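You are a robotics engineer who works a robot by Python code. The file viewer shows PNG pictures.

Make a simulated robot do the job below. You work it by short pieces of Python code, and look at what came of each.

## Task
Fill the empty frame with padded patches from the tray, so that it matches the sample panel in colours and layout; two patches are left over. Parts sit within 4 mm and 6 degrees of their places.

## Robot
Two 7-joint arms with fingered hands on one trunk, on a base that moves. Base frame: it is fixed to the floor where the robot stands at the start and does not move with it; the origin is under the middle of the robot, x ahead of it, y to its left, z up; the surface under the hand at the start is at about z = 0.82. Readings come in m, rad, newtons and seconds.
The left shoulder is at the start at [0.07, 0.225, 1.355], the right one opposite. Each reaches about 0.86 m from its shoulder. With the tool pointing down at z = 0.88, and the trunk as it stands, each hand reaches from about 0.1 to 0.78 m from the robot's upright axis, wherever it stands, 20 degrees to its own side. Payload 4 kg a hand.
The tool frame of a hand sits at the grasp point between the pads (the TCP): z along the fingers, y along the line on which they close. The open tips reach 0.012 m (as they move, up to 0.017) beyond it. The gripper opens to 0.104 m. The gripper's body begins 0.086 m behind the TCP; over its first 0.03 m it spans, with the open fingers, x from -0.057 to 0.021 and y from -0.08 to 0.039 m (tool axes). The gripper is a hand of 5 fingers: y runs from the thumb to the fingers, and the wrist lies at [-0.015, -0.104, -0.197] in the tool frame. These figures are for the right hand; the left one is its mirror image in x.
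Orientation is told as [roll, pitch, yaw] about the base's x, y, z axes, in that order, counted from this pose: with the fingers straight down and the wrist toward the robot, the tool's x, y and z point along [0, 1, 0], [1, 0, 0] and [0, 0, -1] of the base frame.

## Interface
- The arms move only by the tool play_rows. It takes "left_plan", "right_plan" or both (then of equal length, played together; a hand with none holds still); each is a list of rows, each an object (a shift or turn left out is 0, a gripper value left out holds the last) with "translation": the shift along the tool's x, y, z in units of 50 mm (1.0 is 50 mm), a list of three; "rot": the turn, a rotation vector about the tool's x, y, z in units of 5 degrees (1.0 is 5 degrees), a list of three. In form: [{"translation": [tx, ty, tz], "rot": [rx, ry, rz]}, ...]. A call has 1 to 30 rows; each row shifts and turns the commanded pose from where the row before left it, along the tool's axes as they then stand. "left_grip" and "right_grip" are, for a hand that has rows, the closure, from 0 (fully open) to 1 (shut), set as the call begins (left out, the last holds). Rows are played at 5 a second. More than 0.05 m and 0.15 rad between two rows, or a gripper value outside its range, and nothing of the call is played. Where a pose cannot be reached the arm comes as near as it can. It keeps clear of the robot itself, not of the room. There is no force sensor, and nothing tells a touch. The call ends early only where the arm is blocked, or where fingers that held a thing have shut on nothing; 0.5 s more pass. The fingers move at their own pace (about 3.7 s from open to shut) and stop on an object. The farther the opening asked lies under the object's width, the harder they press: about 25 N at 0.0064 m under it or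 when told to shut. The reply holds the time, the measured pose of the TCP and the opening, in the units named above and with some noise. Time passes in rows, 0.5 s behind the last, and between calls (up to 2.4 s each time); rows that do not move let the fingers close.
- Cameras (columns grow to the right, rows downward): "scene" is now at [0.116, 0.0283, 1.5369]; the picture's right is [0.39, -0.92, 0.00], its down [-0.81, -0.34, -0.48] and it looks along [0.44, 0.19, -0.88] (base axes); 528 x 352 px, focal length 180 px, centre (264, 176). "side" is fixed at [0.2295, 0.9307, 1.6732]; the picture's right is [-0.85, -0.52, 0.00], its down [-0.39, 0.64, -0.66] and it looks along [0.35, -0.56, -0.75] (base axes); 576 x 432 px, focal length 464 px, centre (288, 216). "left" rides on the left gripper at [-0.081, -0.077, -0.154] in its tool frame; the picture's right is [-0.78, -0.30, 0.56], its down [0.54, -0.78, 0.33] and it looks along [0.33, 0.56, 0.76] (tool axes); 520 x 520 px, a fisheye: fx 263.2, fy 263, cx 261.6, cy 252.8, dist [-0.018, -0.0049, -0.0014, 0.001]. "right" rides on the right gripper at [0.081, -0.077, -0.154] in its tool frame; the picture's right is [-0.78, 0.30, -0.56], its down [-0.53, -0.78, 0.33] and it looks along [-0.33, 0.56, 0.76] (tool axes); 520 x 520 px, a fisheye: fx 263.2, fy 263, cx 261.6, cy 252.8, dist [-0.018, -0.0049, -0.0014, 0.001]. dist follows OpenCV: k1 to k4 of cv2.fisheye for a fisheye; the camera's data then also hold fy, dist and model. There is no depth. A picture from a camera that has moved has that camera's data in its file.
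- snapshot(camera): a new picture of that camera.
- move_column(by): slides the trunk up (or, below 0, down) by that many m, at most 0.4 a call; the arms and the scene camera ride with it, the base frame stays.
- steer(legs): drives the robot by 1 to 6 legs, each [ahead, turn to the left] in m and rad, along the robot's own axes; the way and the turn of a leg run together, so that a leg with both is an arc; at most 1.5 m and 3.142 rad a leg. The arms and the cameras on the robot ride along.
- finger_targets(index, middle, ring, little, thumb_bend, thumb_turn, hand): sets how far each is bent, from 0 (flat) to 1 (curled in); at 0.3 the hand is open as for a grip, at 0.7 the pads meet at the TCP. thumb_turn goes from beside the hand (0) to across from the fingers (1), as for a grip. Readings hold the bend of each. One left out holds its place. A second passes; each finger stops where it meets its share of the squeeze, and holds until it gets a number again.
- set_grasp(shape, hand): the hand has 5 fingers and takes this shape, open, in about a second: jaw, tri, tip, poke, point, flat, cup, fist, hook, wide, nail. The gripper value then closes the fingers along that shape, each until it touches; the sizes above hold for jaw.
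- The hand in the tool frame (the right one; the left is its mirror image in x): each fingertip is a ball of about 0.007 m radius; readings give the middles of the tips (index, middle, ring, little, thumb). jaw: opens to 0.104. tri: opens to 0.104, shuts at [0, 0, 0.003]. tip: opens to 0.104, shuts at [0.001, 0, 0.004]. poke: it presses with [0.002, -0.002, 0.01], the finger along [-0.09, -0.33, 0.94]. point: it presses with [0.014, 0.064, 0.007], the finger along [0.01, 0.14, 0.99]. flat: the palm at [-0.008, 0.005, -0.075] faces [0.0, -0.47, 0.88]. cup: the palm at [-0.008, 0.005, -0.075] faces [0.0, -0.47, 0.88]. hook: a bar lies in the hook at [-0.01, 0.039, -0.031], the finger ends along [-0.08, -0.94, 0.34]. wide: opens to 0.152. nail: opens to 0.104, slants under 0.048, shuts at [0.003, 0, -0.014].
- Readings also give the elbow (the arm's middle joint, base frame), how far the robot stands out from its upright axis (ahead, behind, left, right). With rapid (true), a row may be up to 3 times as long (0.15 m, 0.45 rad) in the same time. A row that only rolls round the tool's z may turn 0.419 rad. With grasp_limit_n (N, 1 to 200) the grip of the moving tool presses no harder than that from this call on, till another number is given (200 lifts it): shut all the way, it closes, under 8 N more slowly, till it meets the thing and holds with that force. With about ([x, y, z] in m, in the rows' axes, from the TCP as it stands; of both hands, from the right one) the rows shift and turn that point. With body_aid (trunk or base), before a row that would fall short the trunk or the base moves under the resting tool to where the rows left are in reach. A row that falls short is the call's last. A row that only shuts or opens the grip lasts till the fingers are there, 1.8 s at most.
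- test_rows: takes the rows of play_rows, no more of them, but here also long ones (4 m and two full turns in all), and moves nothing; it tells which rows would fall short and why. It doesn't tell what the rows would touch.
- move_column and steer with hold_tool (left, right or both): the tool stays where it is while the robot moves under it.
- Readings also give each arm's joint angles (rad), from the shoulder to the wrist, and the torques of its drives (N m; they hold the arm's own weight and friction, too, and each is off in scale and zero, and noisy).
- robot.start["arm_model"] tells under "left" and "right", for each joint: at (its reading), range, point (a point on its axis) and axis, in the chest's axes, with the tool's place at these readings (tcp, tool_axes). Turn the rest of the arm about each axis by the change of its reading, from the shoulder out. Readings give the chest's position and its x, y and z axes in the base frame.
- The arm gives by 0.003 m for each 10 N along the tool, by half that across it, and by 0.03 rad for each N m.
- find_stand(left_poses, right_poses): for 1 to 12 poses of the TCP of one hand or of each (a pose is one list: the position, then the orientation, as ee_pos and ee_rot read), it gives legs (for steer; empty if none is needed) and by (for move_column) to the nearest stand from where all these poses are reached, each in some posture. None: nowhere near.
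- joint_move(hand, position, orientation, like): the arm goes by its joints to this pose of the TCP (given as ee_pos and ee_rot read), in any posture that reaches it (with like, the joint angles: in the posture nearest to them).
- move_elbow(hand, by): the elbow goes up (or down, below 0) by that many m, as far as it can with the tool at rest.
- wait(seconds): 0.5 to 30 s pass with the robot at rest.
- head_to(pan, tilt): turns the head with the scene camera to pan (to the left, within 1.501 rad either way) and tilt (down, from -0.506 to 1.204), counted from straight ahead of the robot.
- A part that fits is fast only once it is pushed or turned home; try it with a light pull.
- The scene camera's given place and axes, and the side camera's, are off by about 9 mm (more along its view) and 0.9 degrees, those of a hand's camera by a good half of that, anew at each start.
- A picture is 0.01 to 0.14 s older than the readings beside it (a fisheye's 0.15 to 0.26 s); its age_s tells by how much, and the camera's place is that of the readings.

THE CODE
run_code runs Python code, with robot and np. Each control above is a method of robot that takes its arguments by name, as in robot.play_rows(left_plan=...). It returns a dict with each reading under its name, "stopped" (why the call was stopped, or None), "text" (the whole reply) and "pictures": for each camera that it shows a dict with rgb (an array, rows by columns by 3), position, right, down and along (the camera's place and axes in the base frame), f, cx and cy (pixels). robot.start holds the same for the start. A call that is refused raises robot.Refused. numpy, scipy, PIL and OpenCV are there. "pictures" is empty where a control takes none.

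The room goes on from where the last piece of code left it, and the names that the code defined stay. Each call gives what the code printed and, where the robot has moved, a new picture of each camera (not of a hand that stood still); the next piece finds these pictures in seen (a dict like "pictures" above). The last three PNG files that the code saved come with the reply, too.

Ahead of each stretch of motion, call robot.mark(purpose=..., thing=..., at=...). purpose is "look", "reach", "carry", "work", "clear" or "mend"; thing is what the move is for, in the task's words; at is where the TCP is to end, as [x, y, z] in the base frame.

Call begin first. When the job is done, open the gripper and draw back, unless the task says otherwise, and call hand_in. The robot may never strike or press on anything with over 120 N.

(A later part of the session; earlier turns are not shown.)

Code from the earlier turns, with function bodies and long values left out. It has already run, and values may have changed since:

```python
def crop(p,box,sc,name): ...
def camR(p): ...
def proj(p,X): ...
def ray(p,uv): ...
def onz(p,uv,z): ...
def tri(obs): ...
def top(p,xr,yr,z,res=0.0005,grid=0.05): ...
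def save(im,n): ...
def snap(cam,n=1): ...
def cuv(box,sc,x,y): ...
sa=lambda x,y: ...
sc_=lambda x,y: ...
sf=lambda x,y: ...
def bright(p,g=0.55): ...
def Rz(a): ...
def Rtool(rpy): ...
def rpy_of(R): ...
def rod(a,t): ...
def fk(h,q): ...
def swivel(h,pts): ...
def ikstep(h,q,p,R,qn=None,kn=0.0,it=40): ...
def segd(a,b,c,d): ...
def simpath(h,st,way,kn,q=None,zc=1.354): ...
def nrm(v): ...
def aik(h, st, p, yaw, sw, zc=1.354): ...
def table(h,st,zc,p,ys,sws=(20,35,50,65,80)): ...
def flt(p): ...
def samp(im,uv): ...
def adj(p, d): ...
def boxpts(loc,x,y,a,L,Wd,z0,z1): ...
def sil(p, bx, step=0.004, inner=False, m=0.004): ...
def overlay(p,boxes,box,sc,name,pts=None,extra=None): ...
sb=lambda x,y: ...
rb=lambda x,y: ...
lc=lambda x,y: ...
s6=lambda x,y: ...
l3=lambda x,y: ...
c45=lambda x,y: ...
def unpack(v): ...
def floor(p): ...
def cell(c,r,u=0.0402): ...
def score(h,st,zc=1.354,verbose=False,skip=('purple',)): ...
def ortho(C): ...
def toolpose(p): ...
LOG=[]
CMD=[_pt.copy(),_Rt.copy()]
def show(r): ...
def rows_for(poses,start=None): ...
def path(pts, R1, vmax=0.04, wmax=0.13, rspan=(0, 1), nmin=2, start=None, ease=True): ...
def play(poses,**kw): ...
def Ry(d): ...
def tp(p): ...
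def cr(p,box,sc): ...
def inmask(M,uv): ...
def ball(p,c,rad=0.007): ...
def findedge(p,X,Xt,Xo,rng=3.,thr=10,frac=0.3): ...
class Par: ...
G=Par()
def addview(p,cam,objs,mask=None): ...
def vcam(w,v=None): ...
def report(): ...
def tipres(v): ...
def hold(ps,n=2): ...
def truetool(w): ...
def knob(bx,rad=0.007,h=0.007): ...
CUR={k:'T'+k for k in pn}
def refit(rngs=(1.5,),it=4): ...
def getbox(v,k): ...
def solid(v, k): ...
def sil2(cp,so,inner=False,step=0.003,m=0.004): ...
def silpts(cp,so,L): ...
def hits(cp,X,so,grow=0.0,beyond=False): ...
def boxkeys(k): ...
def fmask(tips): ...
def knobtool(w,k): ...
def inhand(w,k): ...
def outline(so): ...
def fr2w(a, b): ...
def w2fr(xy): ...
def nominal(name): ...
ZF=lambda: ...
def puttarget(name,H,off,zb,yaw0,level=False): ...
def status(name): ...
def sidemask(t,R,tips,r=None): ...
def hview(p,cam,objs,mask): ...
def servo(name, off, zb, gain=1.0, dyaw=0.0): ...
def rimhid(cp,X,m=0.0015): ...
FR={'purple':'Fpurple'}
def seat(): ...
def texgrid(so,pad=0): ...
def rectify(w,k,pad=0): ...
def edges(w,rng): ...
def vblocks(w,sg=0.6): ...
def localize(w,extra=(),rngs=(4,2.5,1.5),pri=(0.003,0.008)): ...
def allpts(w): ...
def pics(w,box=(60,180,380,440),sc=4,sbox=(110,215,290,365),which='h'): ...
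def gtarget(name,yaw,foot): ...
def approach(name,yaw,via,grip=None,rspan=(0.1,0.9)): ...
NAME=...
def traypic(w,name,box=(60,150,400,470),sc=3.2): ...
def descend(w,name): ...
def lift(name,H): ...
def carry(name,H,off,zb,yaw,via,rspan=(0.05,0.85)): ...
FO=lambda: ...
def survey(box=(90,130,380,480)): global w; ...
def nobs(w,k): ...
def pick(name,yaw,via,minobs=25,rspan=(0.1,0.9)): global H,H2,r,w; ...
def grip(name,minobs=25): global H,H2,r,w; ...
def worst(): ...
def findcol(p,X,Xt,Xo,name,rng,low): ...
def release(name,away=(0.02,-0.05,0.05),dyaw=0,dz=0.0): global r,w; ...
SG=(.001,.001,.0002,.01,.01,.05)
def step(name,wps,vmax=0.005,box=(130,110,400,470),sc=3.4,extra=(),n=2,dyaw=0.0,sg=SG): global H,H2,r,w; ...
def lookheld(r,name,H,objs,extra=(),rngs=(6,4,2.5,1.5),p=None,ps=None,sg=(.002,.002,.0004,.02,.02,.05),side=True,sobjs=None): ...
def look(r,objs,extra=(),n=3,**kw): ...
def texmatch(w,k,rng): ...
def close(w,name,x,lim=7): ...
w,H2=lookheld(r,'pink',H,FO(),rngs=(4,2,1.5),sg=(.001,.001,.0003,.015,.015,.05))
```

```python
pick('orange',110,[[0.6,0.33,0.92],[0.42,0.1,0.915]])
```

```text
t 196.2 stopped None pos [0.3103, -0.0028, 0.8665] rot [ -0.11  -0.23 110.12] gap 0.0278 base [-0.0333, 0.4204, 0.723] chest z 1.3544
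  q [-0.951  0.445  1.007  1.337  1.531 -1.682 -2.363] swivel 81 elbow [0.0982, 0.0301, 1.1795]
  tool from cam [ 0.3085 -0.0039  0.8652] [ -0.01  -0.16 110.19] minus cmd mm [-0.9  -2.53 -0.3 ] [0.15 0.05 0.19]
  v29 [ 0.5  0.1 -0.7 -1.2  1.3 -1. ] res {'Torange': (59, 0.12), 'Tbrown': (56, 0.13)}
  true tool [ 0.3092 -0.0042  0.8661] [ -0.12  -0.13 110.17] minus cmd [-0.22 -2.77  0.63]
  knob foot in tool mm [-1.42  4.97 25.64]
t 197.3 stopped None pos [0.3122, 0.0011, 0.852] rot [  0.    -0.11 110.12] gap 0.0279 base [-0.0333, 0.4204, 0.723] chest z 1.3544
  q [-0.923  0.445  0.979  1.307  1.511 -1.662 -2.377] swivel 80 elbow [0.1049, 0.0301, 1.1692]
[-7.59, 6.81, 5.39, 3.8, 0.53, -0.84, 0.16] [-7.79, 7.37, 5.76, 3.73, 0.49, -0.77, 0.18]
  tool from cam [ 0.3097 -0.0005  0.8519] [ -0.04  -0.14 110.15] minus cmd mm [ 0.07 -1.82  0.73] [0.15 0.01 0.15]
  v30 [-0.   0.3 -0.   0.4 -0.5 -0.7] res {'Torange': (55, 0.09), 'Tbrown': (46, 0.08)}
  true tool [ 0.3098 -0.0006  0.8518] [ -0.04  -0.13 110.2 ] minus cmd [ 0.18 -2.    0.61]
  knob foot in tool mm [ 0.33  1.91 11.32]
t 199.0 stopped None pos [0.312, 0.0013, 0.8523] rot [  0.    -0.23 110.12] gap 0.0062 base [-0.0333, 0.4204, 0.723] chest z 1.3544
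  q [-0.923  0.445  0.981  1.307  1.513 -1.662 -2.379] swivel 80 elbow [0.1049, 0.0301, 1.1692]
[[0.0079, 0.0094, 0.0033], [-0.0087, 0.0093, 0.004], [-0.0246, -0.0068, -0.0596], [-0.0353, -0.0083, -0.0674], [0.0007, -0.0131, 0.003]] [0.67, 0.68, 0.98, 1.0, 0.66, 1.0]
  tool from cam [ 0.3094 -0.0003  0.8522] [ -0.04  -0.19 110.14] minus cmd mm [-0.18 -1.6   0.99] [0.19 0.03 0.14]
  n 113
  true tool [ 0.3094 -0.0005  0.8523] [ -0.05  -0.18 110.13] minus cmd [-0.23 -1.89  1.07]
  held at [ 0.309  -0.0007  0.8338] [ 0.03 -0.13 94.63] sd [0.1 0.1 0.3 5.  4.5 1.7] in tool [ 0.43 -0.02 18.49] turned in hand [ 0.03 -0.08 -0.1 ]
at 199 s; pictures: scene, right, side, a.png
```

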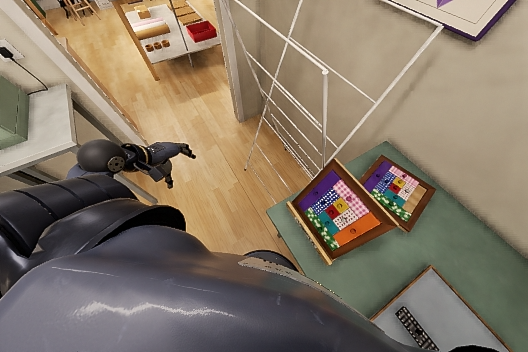

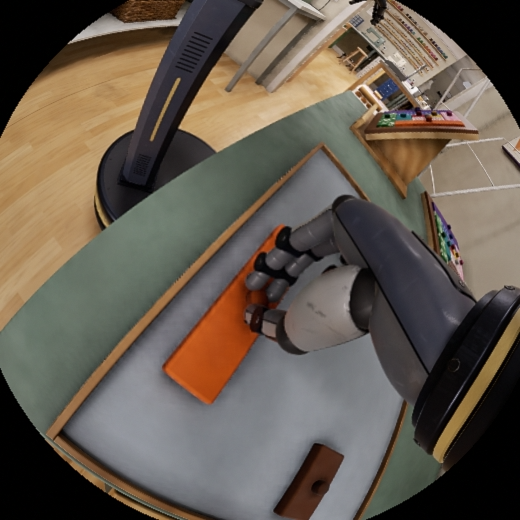

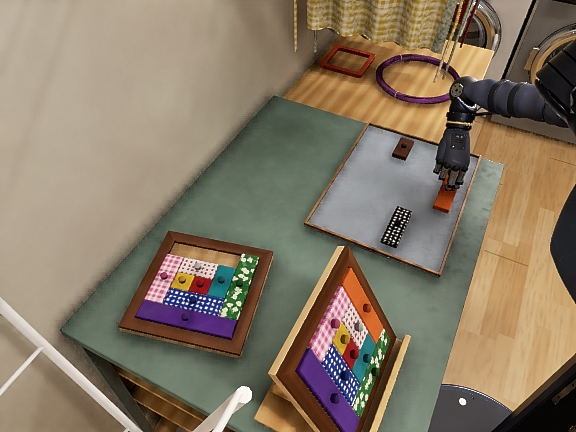

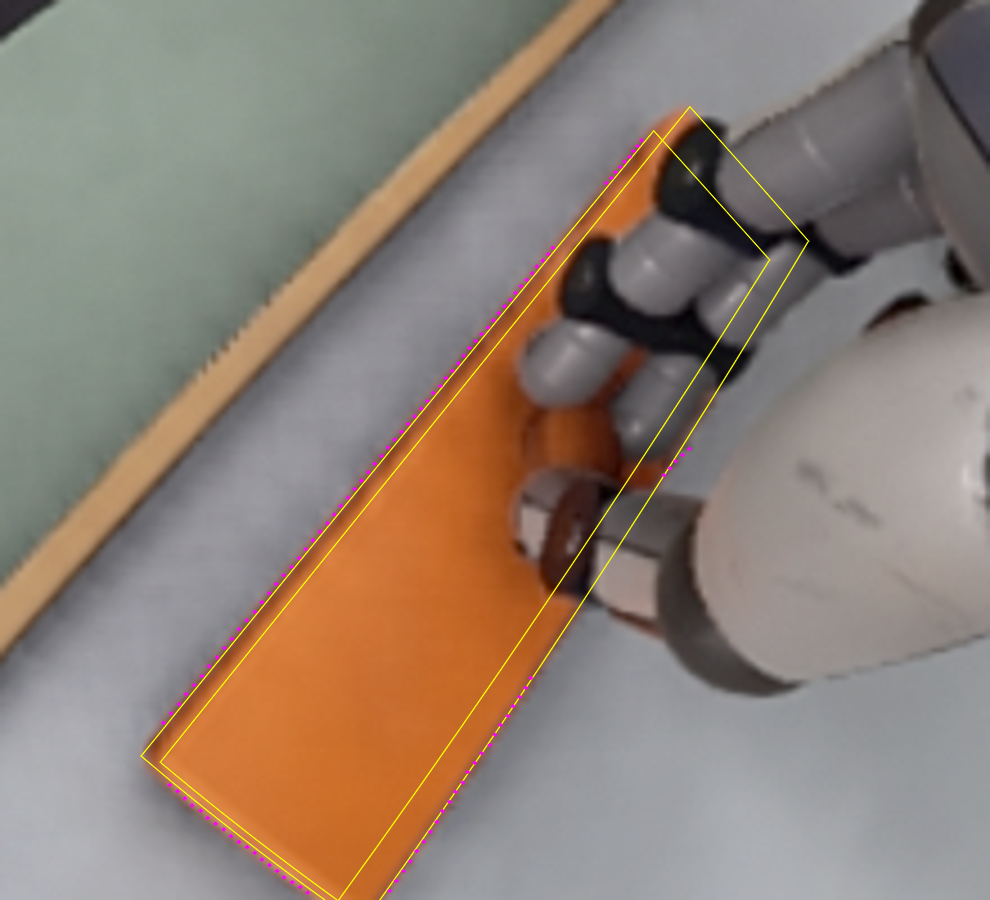

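```python
r,w,H=lift('orange',H2)
r=carry('orange',H,[0.002,-0.002],0.020,33,[CMD[0]+[0.07,0.04,0.035],[0.55,0.22,0.915],[0.69,0.38,0.915]])
w,H2=lookheld(r,'orange',H,FO(),rngs=(4,2,1.5)); status('orange'); pics(w,box=(100,170,400,450),sc=4)
```

```text
t 200.2 stopped None pos [0.3103, 0.0014, 0.8819] rot [  0.    -0.23 110.12] gap 0.0065 base [-0.0333, 0.4204, 0.723] chest z 1.3544
  q [-0.977  0.433  1.033  1.4    1.545 -1.7   -2.325] swivel 80 elbow [0.0926, 0.0263, 1.183]
[[0.0083, 0.009, 0.0035], [-0.0079, 0.0088, 0.004], [-0.0251, -0.0053, -0.0648], [-0.0375, -0.0064, -0.0701], [0.0007, -0.0131, 0.003]]
  tool from cam [0.3089 0.0004 0.8823] [ -0.03  -0.19 110.19] minus cmd mm [-0.7  -0.97  1.07] [0.19 0.04 0.19]
  n 114
  true tool [ 0.3089 -0.0005  0.8806] [ -0.05  -0.12 110.15] minus cmd [-0.76 -1.8  -0.58]
  held at [ 0.309  -0.0011  0.8622] [-0.11  0.85 94.29] sd [ 0.1  0.1  0.3 18.7  9.1  2.7] in tool [ 0.11 -0.73 18.42] turned in hand [-0.11  0.93 -0.36]
put [0.70481954 0.49672701 0.88150743] [ 0.          0.         33.89443228]
t 205.0 stopped None pos [0.7074, 0.4954, 0.8794] rot [-0.17  0.17 34.15] gap 0.0065 base [-0.0333, 0.4204, 0.723] chest z 1.3546
  q [ 0.377  0.363  0.162  1.197  0.37  -1.004 -0.173] swivel 18 elbow [0.346, 0.2934, 1.0753]
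[[0.0083, 0.009, 0.0035], [-0.0079, 0.0088, 0.004], [-0.0251, -0.0053, -0.0648], [-0.0375, -0.0064, -0.0701], [0.0007, -0.0131, 0.003]]
  tool from cam [0.7048 0.4953 0.8802] [-0.2   0.06 34.2 ] minus cmd mm [-0.03 -1.4  -1.33] [-0.2  -0.06  0.31]
  n 55
  true tool [0.7058 0.4945 0.8822] [-0.25  0.01 34.14] minus cmd [ 0.96 -2.25  0.71]
  held at [0.7055 0.4945 0.864 ] [-1.04  1.12 18.18] sd [ 0.5  0.2  0.3 17.5  9.3  4.6] in tool [ 0.2  -0.22 18.27] turned in hand [-0.7   0.2  -0.09]
  orange: off (up,left) mm [ 2.7  -4.29] turn 0.14 bottom over floor 20.9 tilt [-1.04  1.12]
at 205 s; pictures: scene, right, side, a.png, b.png
```

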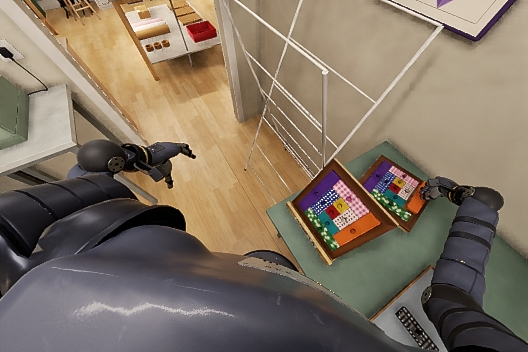

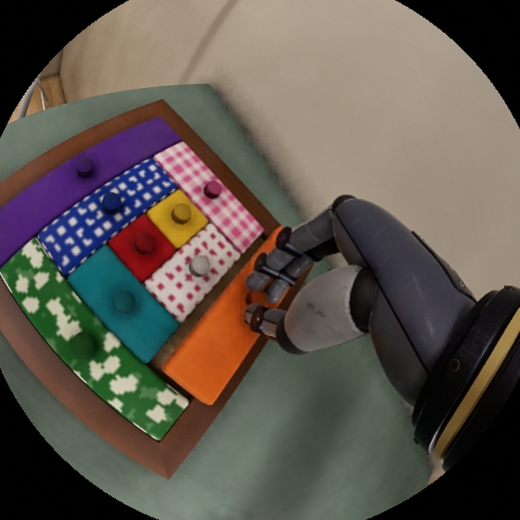

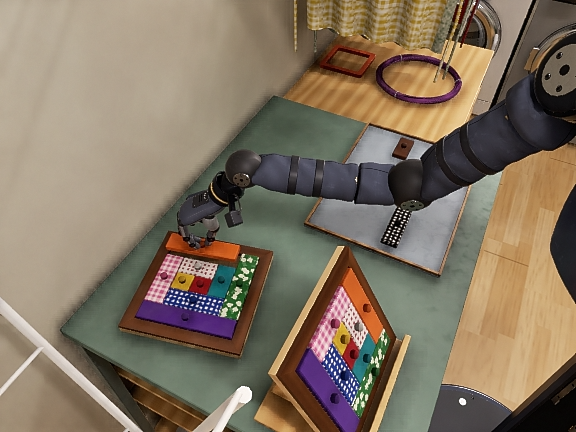

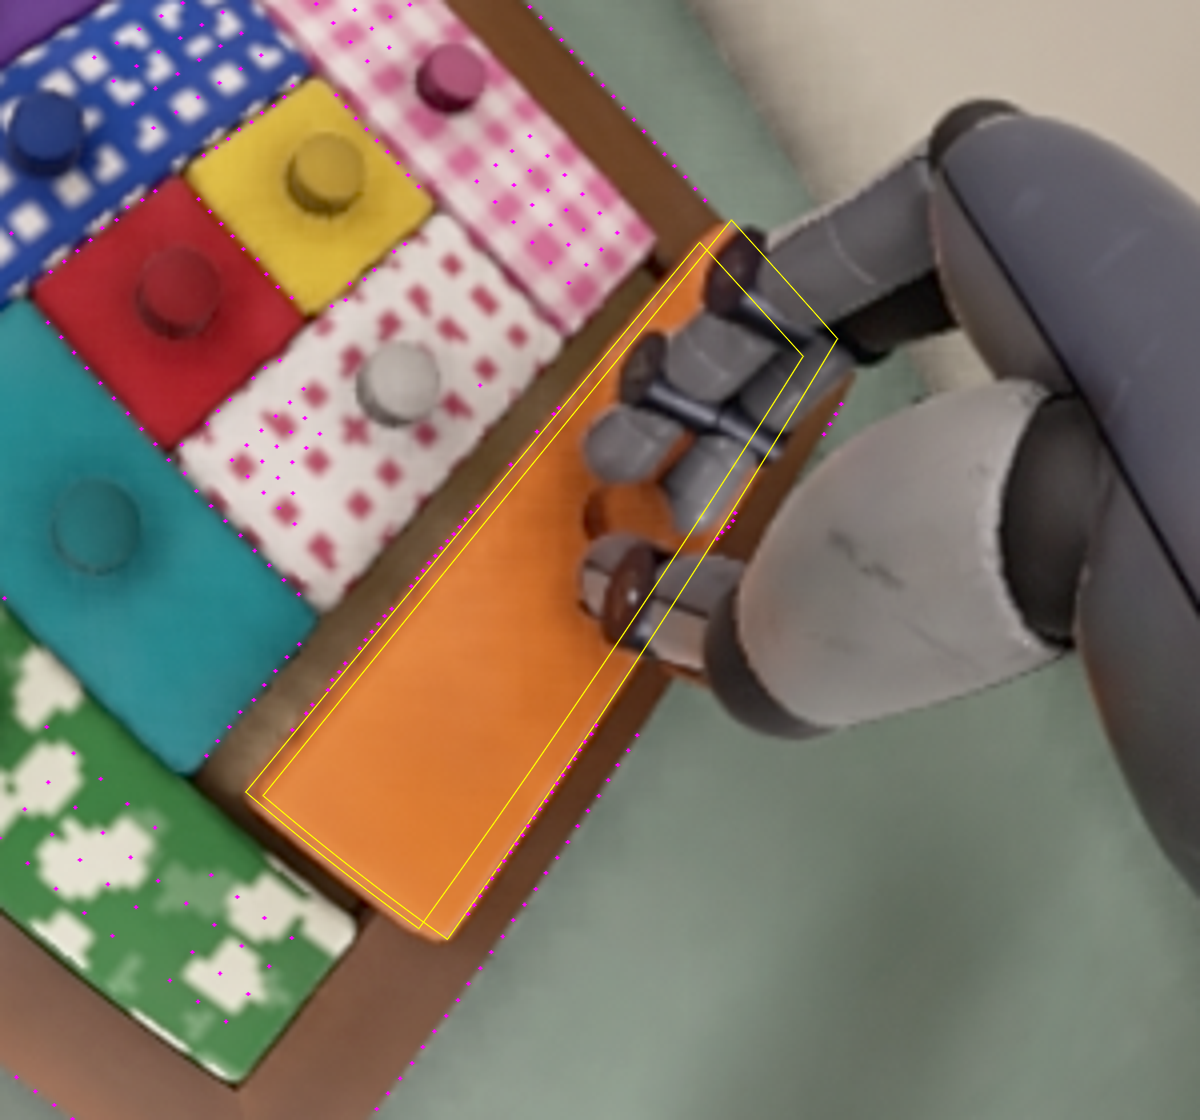

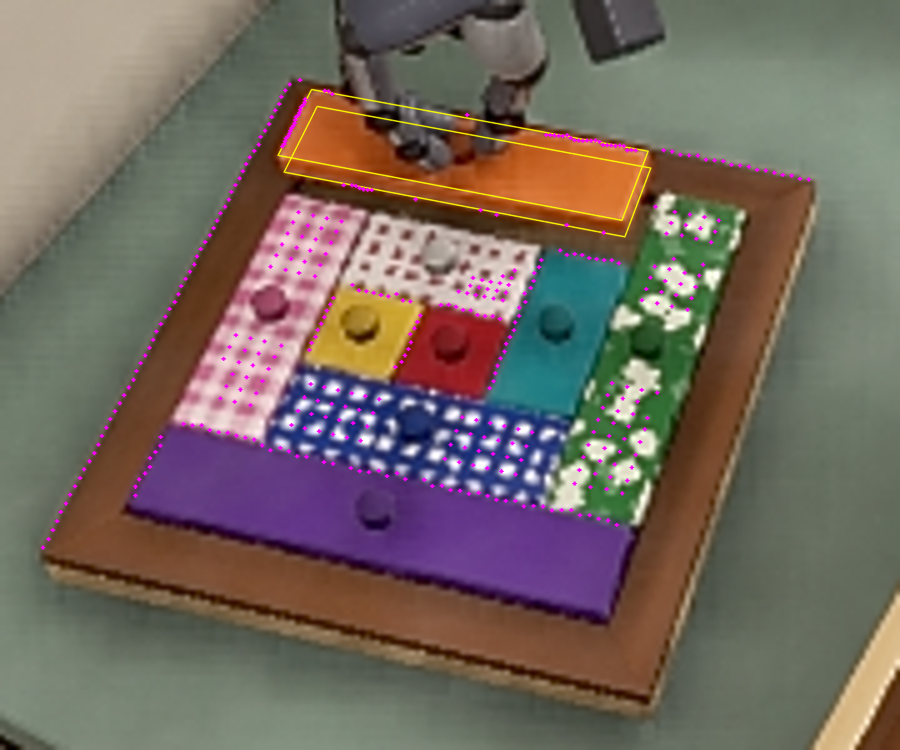

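```python
step('orange',[([0.002,-0.003],0.0105),([-0.0012,0.0008],0.0092)],box=(100,170,400,450),sc=4)
```

```text
shift [ -5.28   3.63 -11.66]
t 206.3 stopped None pos [0.7011, 0.5004, 0.8694] rot [-0.17  0.17 34.15] gap 0.0065 base [-0.0333, 0.4204, 0.723] chest z 1.3546
  q [ 0.37   0.347  0.155  1.176  0.36  -0.972 -0.171] swivel 18 elbow [0.3432, 0.2998, 1.0732]
[[0.0083, 0.009, 0.0035], [-0.0079, 0.0088, 0.004]] [0.0007, -0.0131, 0.003] [14.28, 6.8, 2.52, 7.99, 0.12, 0.52, 0.11] [13.2, 6.7, 2.56, 7.87, 0.15, 0.61, 0.11]
  tool from cam [0.7007 0.4984 0.869 ] [-0.26  0.07 34.05] minus cmd mm [ 1.15 -1.99 -0.8 ] [-0.25 -0.08  0.29]
  n 34
  true tool [0.7011 0.4987 0.8689] [-0.27  0.   34.13] minus cmd [ 1.54 -1.69 -0.96]
  held at [0.7003 0.4981 0.8507] [-1.13  0.79 17.91] sd [0.3 0.2 0.2 9.8 6.1 3.7] in tool [ 0.06 -1.02 18.19] turned in hand [-0.07 -0.31 -0.27]
  orange: off (up,left) mm [-1.19  0.79] turn -0.14 bottom over floor 7.6 tilt [-1.13  0.79]
at 206 s; pictures: scene, right, side, a.png, b.png
```

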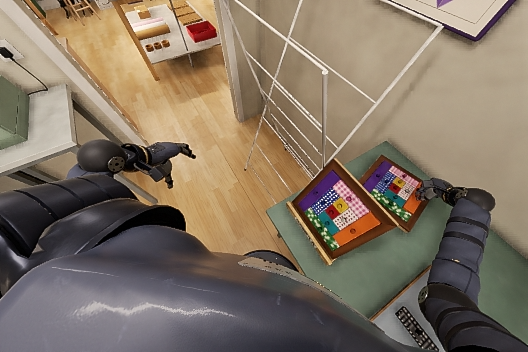

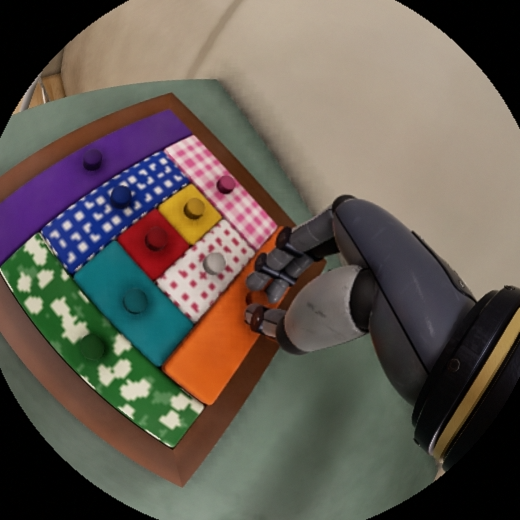

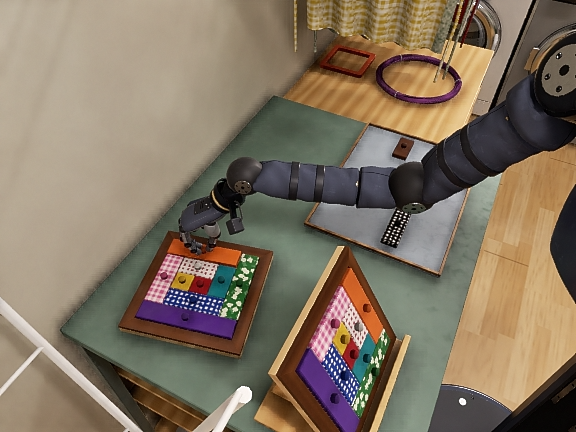

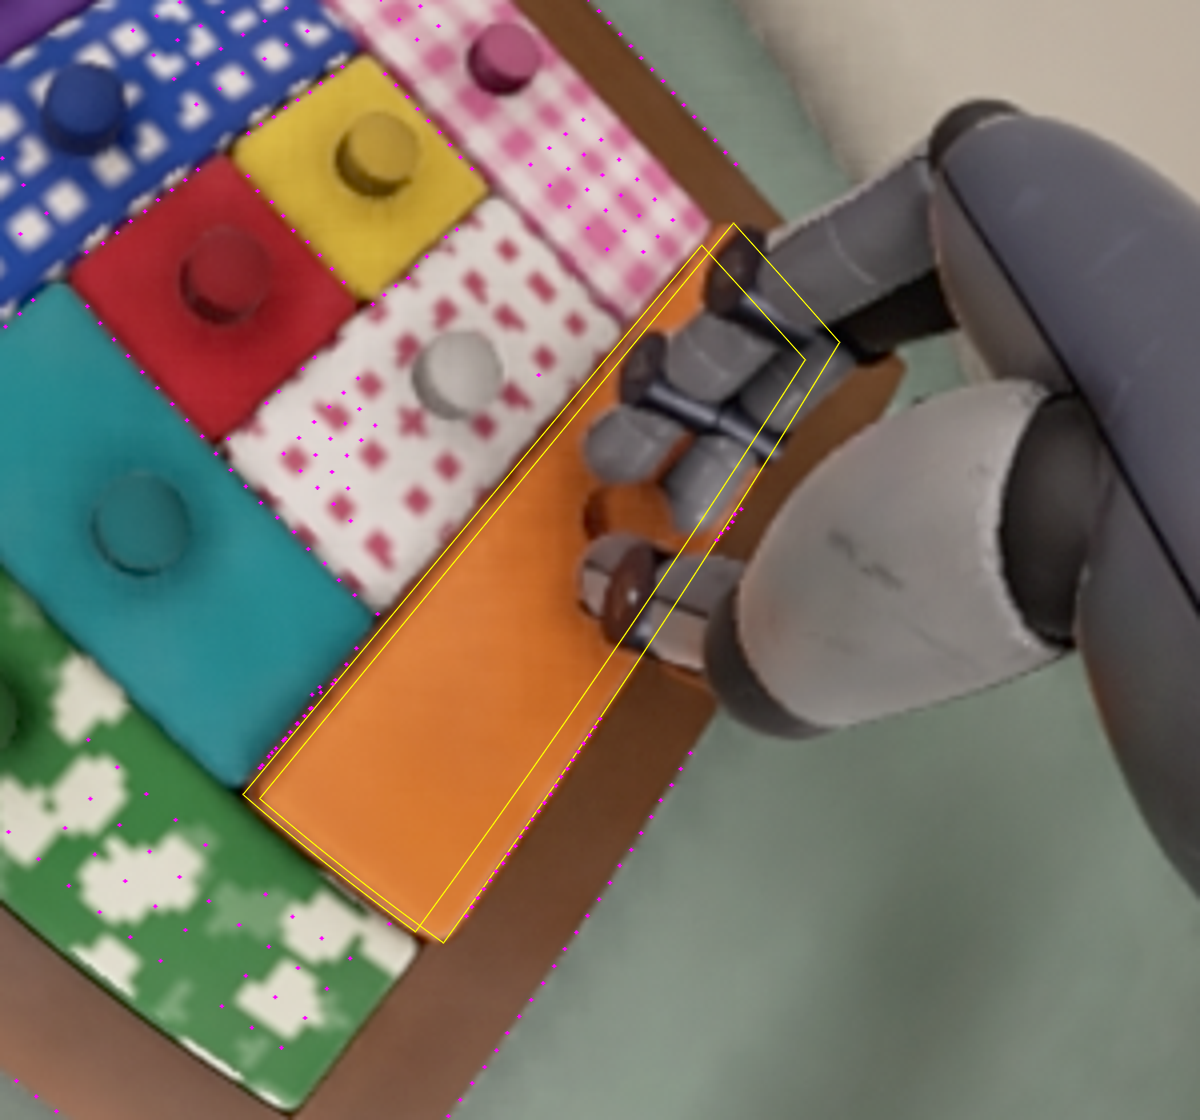

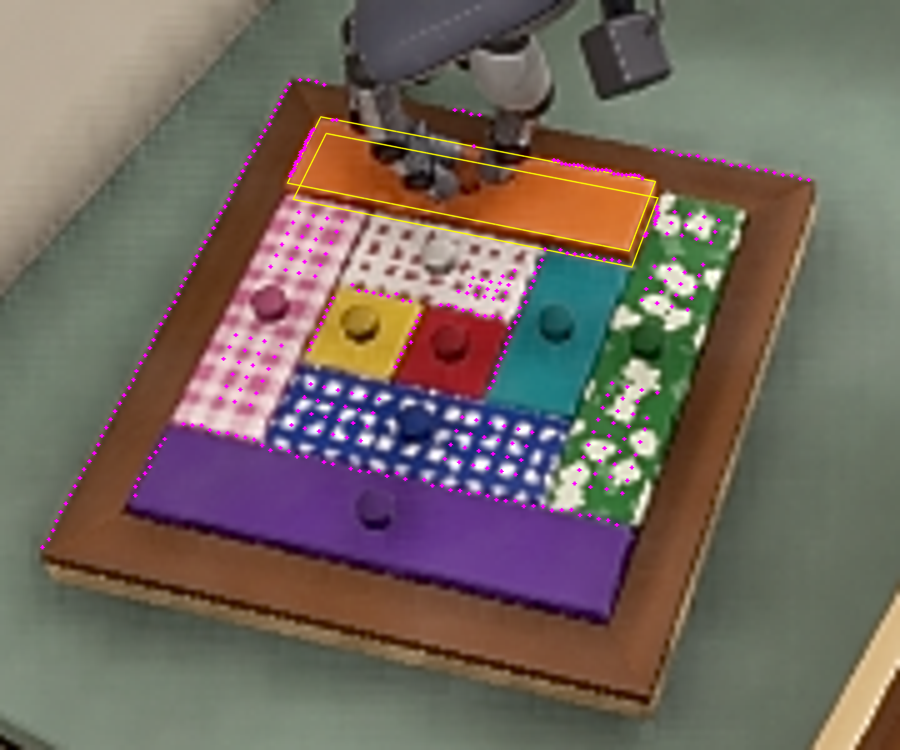

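```python
step('orange',[([-0.0008,0.0004],0.0)],box=(100,170,400,450),sc=4,vmax=0.003)
```

```text
shift [ 0.49 -0.25 -7.6 ]
t 207.6 stopped None pos [0.7011, 0.5, 0.8628] rot [-0.17  0.06 34.15] gap 0.0071 base [-0.0333, 0.4204, 0.723] chest z 1.3547
  q [ 0.372  0.346  0.154  1.152  0.363 -0.949 -0.178] swivel 18 elbow [0.3429, 0.302, 1.0736]
[[0.0083, 0.009, 0.0035], [-0.0092, 0.0077, 0.0041]] [0.0007, -0.0131, 0.003] [13.19, 6.32, 2.28, 7.8, 0.2, 0.53, 0.17] [14.28, 6.8, 2.52, 7.99, 0.12, 0.52, 0.11]
  tool from cam [0.702  0.4996 0.862 ] [-0.24 -0.11 34.05] minus cmd mm [ 1.94 -0.52 -0.27] [-0.14 -0.23  0.16]
  n 40
  true tool [0.7013 0.4985 0.8622] [-0.24 -0.06 34.12] minus cmd [ 1.26 -1.64 -0.03]
  held at [0.7012 0.4974 0.8441] [-1.16  0.26 16.78] sd [0.2 0.2 0.2 9.9 7.3 4.4] in tool [-0.7  -0.72 18.14] turned in hand [-0.06 -0.46 -1.13]
  orange: off (up,left) mm [-0.53 -0.1 ] turn -1.26 bottom over floor 1.0 tilt [-1.16  0.26]
at 208 s; pictures: scene, right, side, a.png, b.png
```

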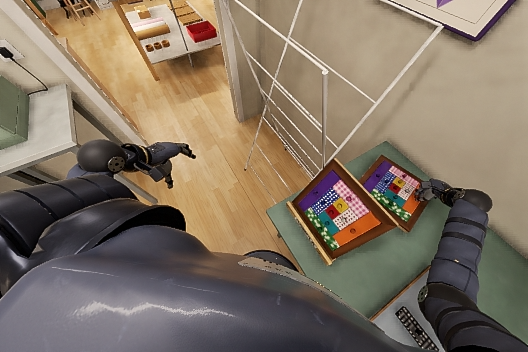

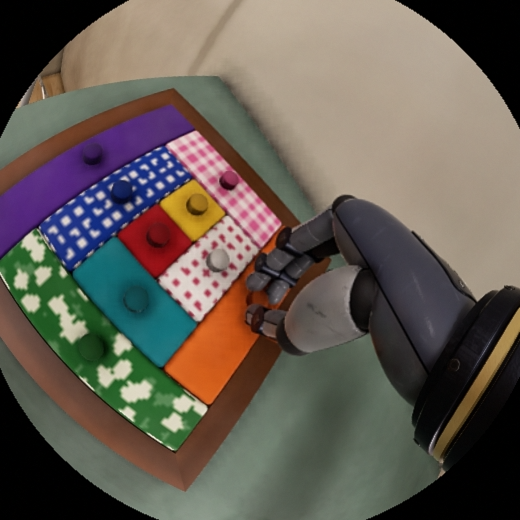

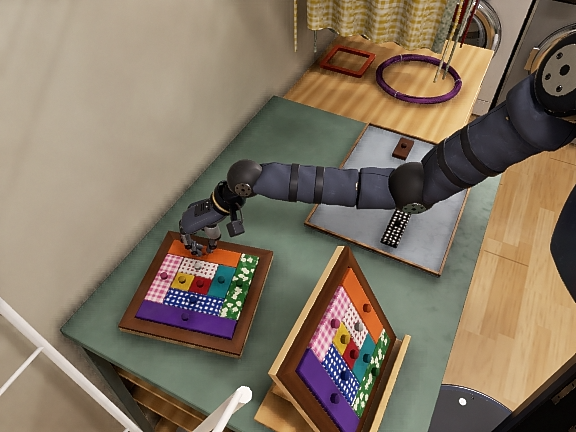

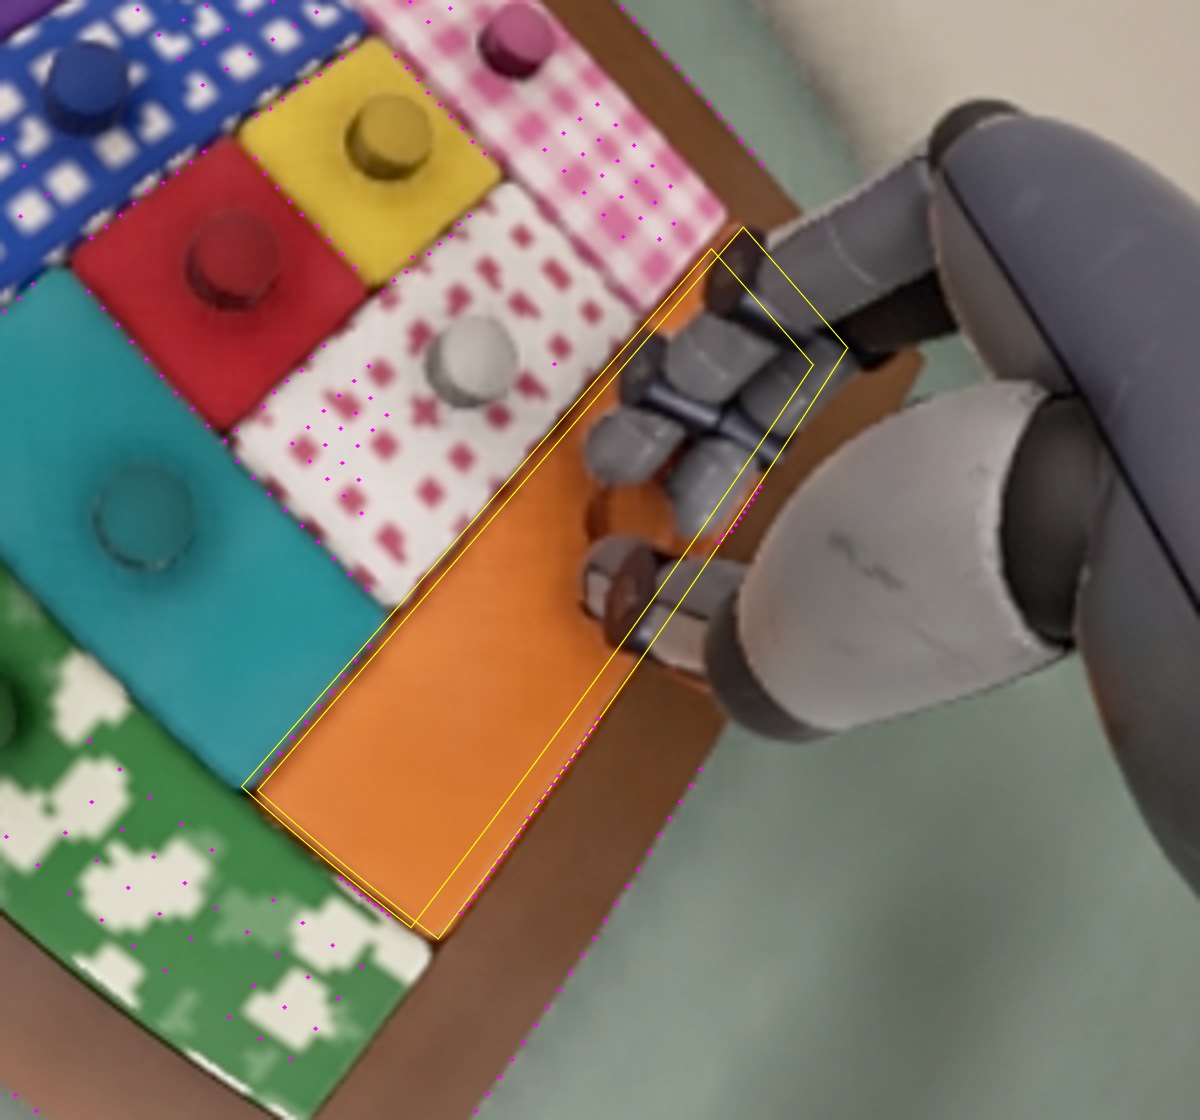

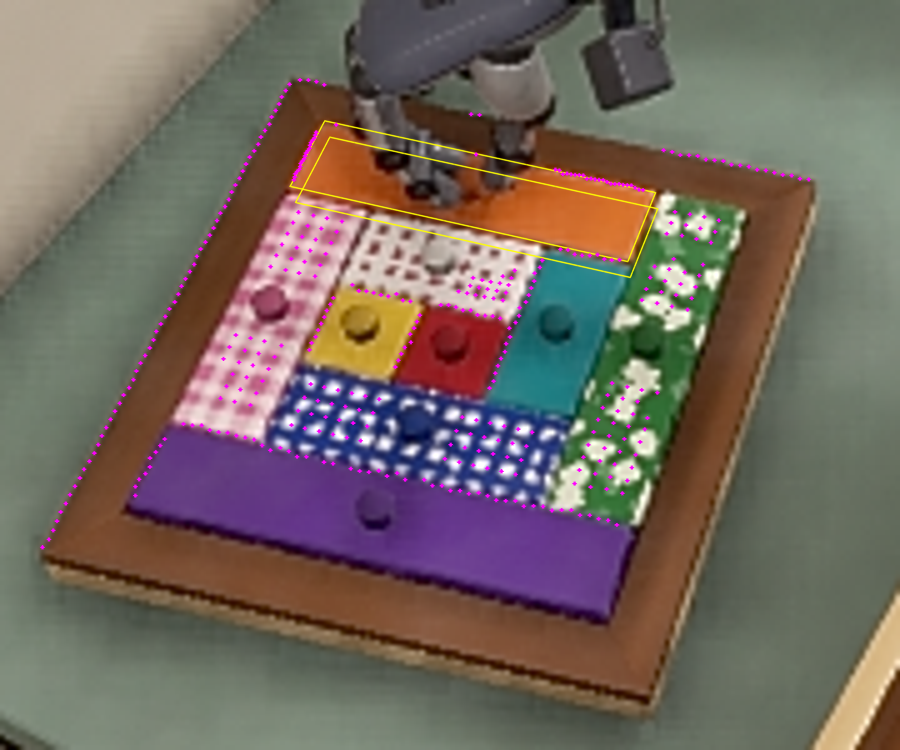

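```python
print(SG)
w,H3=lookheld(r,'orange',H2,FO(),rngs=(3,2,1.5),sg=(.002,.002,.001,.05,.05,.05),p=snap('right',5),ps=snap('side',8)); status('orange')
overlay(bright(vcam(w),.7),[],(215,200,335,320),8,'a.png',[])
overlay(bright(vcam(w['side']),.8),[],(150,222,270,292),10,'b.png',[])
```

```text
(0.001, 0.001, 0.0002, 0.01, 0.01, 0.05)
  tool from cam [0.702  0.4996 0.862 ] [-0.24 -0.11 34.05] minus cmd mm [ 1.94 -0.52 -0.27] [-0.14 -0.23  0.16]
  n 45
  true tool [0.7013 0.4985 0.8622] [-0.24 -0.06 34.12] minus cmd [ 1.26 -1.64 -0.04]
  held at [0.7008 0.4979 0.8447] [-2.4  -0.18 17.14] sd [ 0.2  0.2  0.6 40.4 11.9  6.2] in tool [-0.15 -0.73 17.46] turned in hand [-1.24 -0.45  0.35]
  orange: off (up,left) mm [-0.71  0.43] turn -0.90 bottom over floor 1.7 tilt [-2.4  -0.18]
at 208 s; pictures: a.png, b.png
```

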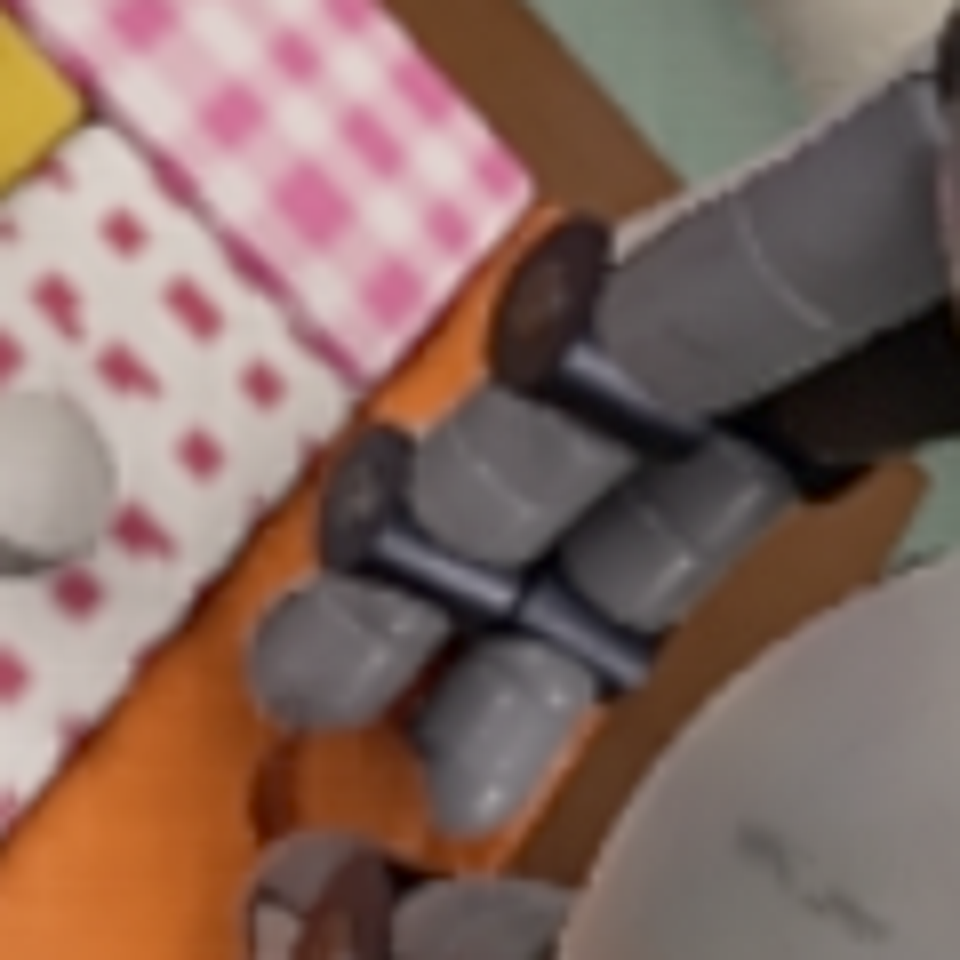

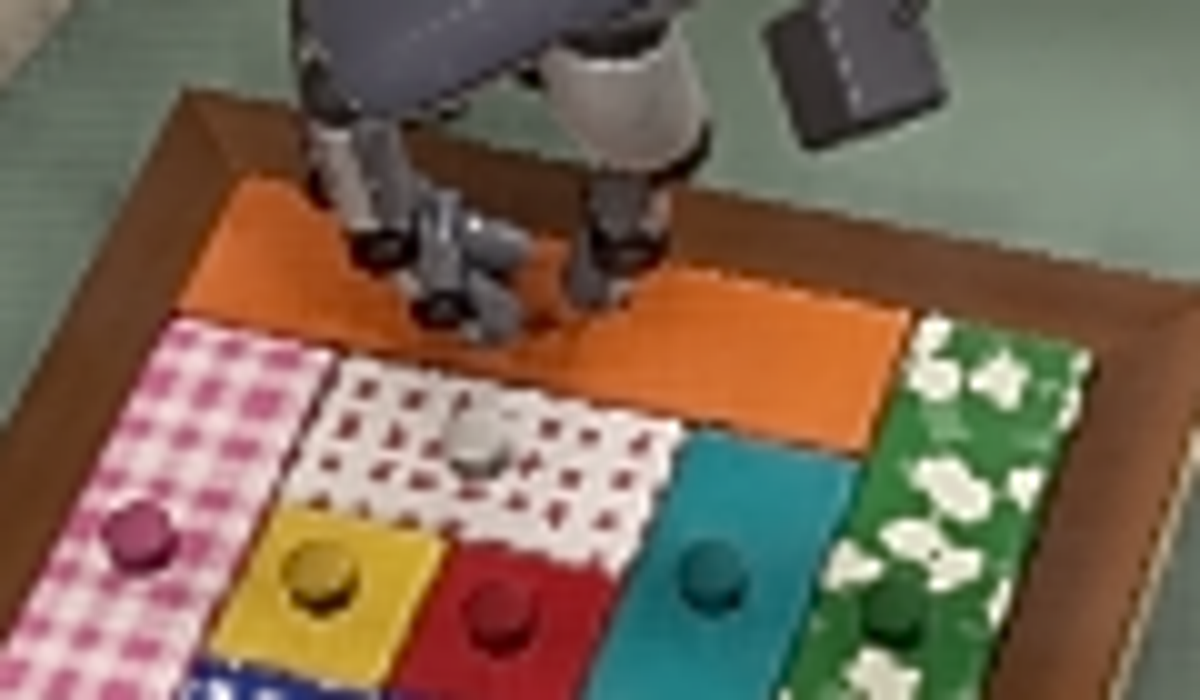

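```python
H2=H3
step('orange',[([-0.0007,0.0004],-0.0006)],box=(100,170,400,450),sc=4,vmax=0.003,dyaw=-0.5,sg=(.002,.002,.001,.03,.03,.05))
```

```text
shift [ 0.01 -0.02 -2.25]
t 208.5 stopped None pos [0.701, 0.5002, 0.8624] rot [-0.17 -0.11 34.15] gap 0.0071 base [-0.0333, 0.4204, 0.723] chest z 1.3547
  q [ 0.372  0.346  0.154  1.15   0.363 -0.944 -0.18 ] swivel 18 elbow [0.3429, 0.302, 1.0736]
[[0.0083, 0.009, 0.0035], [-0.0092, 0.0077, 0.0041]] [0.0007, -0.0131, 0.003] [12.0, 6.08, 1.89, 6.65, 0.2, 0.19, 0.18] [13.19, 6.32, 2.28, 7.8, 0.2, 0.53, 0.17]
  tool from cam [0.7018 0.4998 0.8616] [-0.25 -0.22 34.03] minus cmd mm [ 1.78 -0.29  1.64] [-0.08 -0.32 -0.26]
  n 33
  true tool [0.7012 0.4986 0.8616] [-0.26 -0.17 34.1 ] minus cmd [ 1.12 -1.44  1.66]
  held at [0.7006 0.4985 0.8442] [-2.29 -0.36 17.8 ] sd [ 0.3  0.4  0.7 27.5 11.4  7.1] in tool [ 0.23 -0.58 17.44] turned in hand [ 0.09 -0.1   0.67]
  orange: off (up,left) mm [-0.69  1.05] turn -0.25 bottom over floor 1.1 tilt [-2.29 -0.36]
at 209 s; pictures: scene, side, a.png, b.png
```

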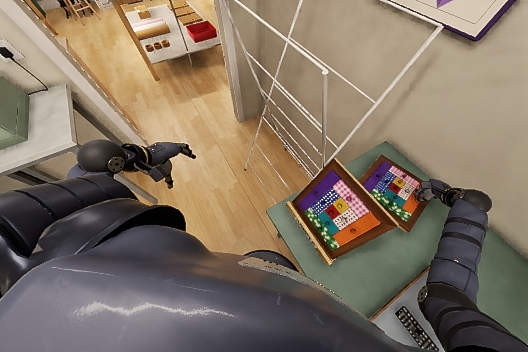

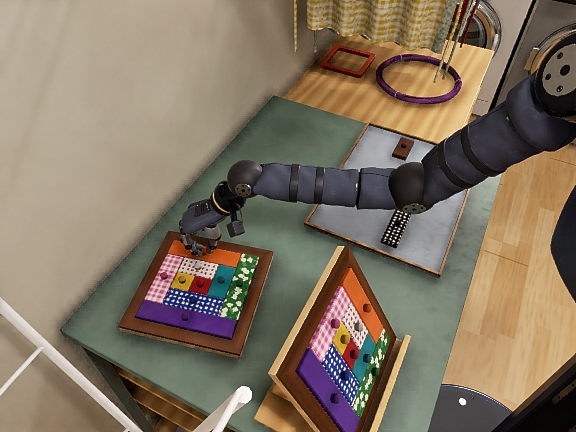

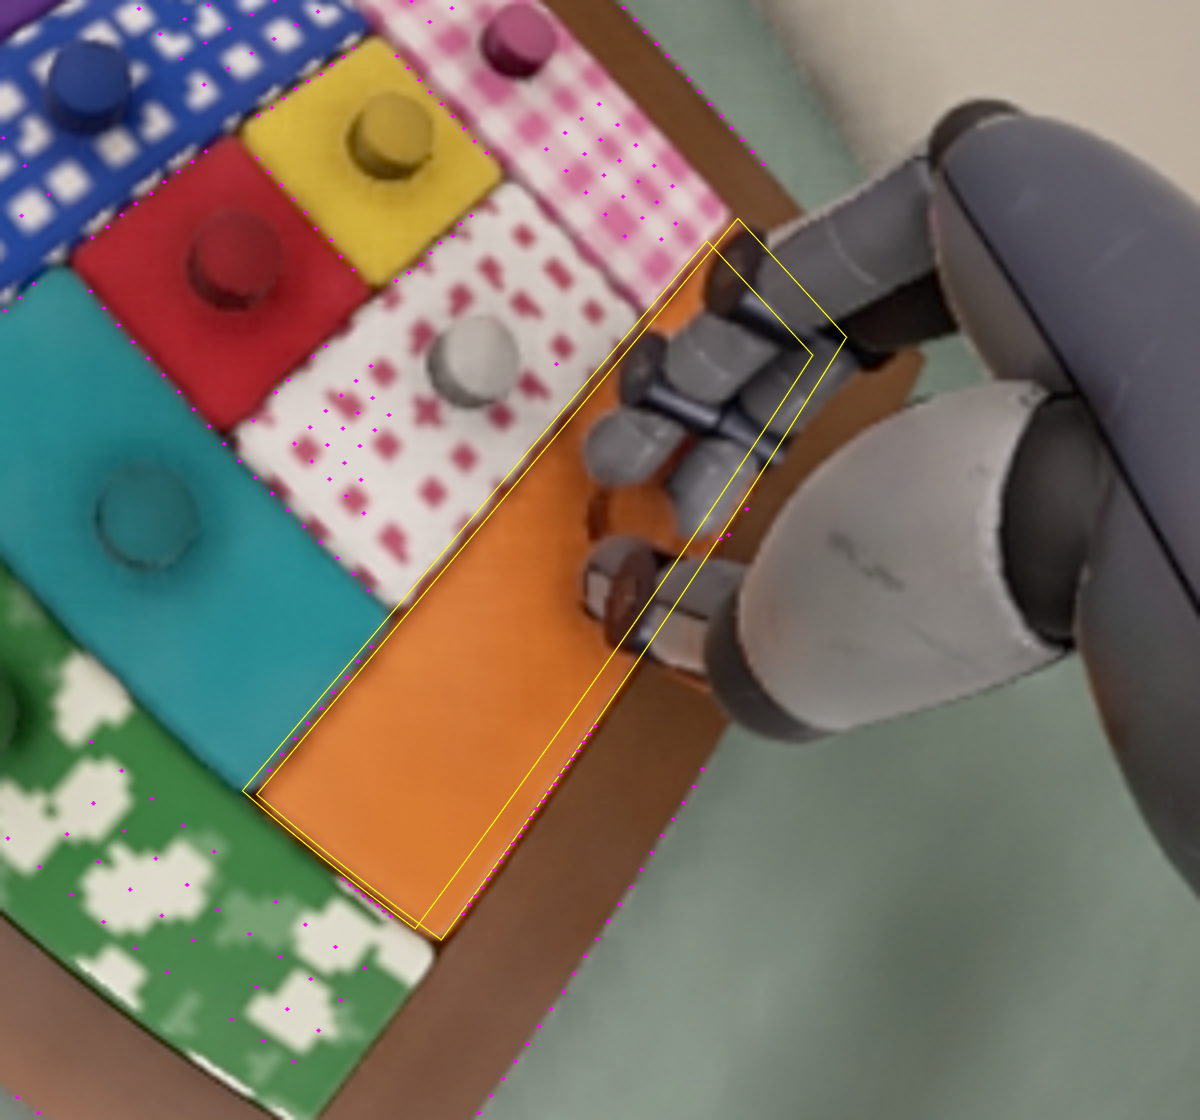

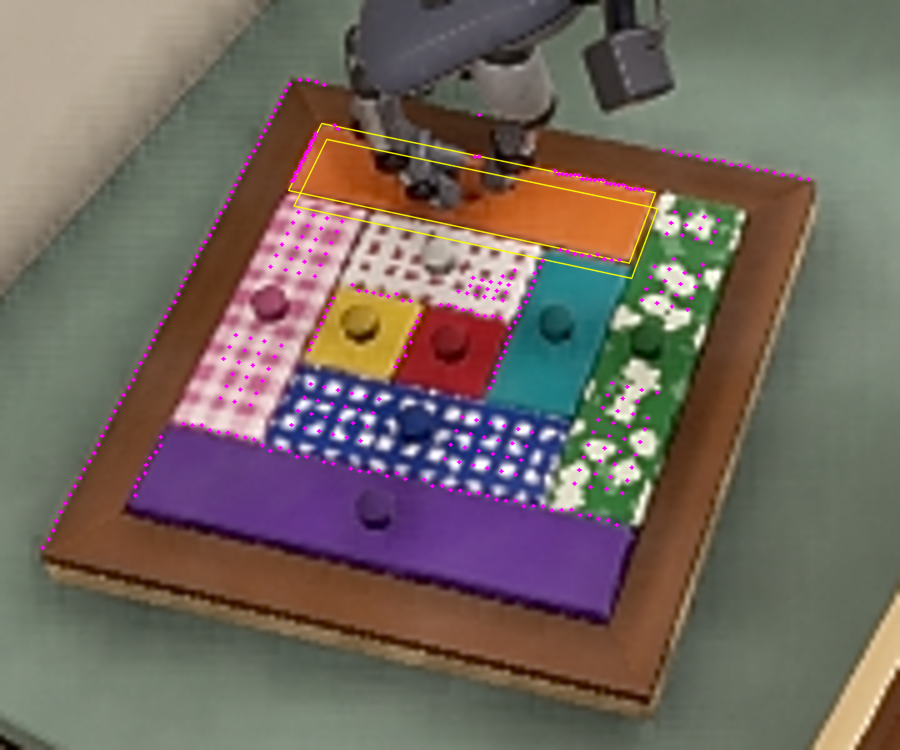

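```python
name='orange'; away=np.array([-0.02,-0.12,0.09])
x=G.val['h'+name]; tg,Rg=CMD[0].copy(),CMD[1].copy()
robot.mark(purpose='clear',thing=NAME[name],at=(tg+away).tolist())
r=play([(tg+[0,0,0.001],Rg)],right_grip=0.74); print(r['right_fingertips']); assert r['right_finger_gap']>0.016
r=play(hold(path([tg+[0,0,0.04],tg+away],Rg,vmax=0.022,rspan=(0.4,1)),2),right_grip=0.0)
FR[name]='F'+name; G.add(FR[name],[x[0],x[1],x[5]],[0.002,0.002,0.03]); survey(box=(10,90,300,400))
```

```text
t 210.8 stopped None pos [0.7009, 0.5004, 0.8623] rot [-0.17 -0.06 34.15] gap 0.0261 base [-0.0333, 0.4204, 0.723] chest z 1.3547
  q [ 0.374  0.344  0.152  1.15   0.36  -0.948 -0.176] swivel 17 elbow [0.3419, 0.3, 1.0758]
[[0.0092, 0.0211, 0.0036], [-0.0088, 0.02, 0.0043], [-0.0252, -0.0072, -0.0552], [-0.0358, -0.0092, -0.0629], [0.0005, -0.022, 0.0027]]
t 213.2 stopped None pos [0.6805, 0.3811, 0.9498] rot [-0.17 -0.06 34.15] gap 0.0974 base [-0.0333, 0.4204, 0.723] chest z 1.3549
  q [ 0.12   0.511  0.382  1.567  0.574 -1.234 -0.225] swivel 27 elbow [0.3182, 0.2085, 1.0727]
  tool from cam [0.6816 0.3805 0.9489] [-0.23  0.05 34.1 ] minus cmd mm [ 1.61  0.38 -1.06] [-0.22 -0.09 -0.19]
  w97 [-0.1  1.9 -2.   1.7  0.7  0.1] res {'fout': (119, 0.1), 'Fpurple': (58, 0.11), 'Fteal': (28, 0.28), 'Fred': (18, 0.53), 'Fyellow': (18, 0.22), 'Forange': (55, 0.33), 'Fgreen': (142, 0.02), 'Fblue': (96, 0.04), 'Fwhite': (40, 0.04), 'Fpink': (84, 0.04)}
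  w97 [ 0.1  1.4 -1.7  1.2  0.3 -0.6] res {'fout': (119, 0.08), 'Fpurple': (58, 0.05), 'Fteal': (28, 0.12), 'Fred': (18, 0.19), 'Fyellow': (18, 0.09), 'Forange': (48, 0.08), 'Fgreen': (142, 0.02), 'Fblue': (96, 0.02), 'Fwhite': (40, 0.04), 'Fpink': (84, 0.04)}
  seat purple [0.09 0.37] turn 0.11
  seat green [-0.54  0.37] turn 0.04
  seat blue [-0.37  0.42] turn 0.06
  seat teal [-0.74  0.27] turn -0.45
  seat red [-0.56  0.86] turn -0.29
  seat yellow [-1.52  0.64] turn 0.05
  seat white [-0.97  0.87] turn 0.43
  seat pink [-0.46 -0.16] turn -0.32
  seat orange [0.29 0.77] turn -0.28
at 215 s; pictures: scene, right, side, a.png, b.png
```

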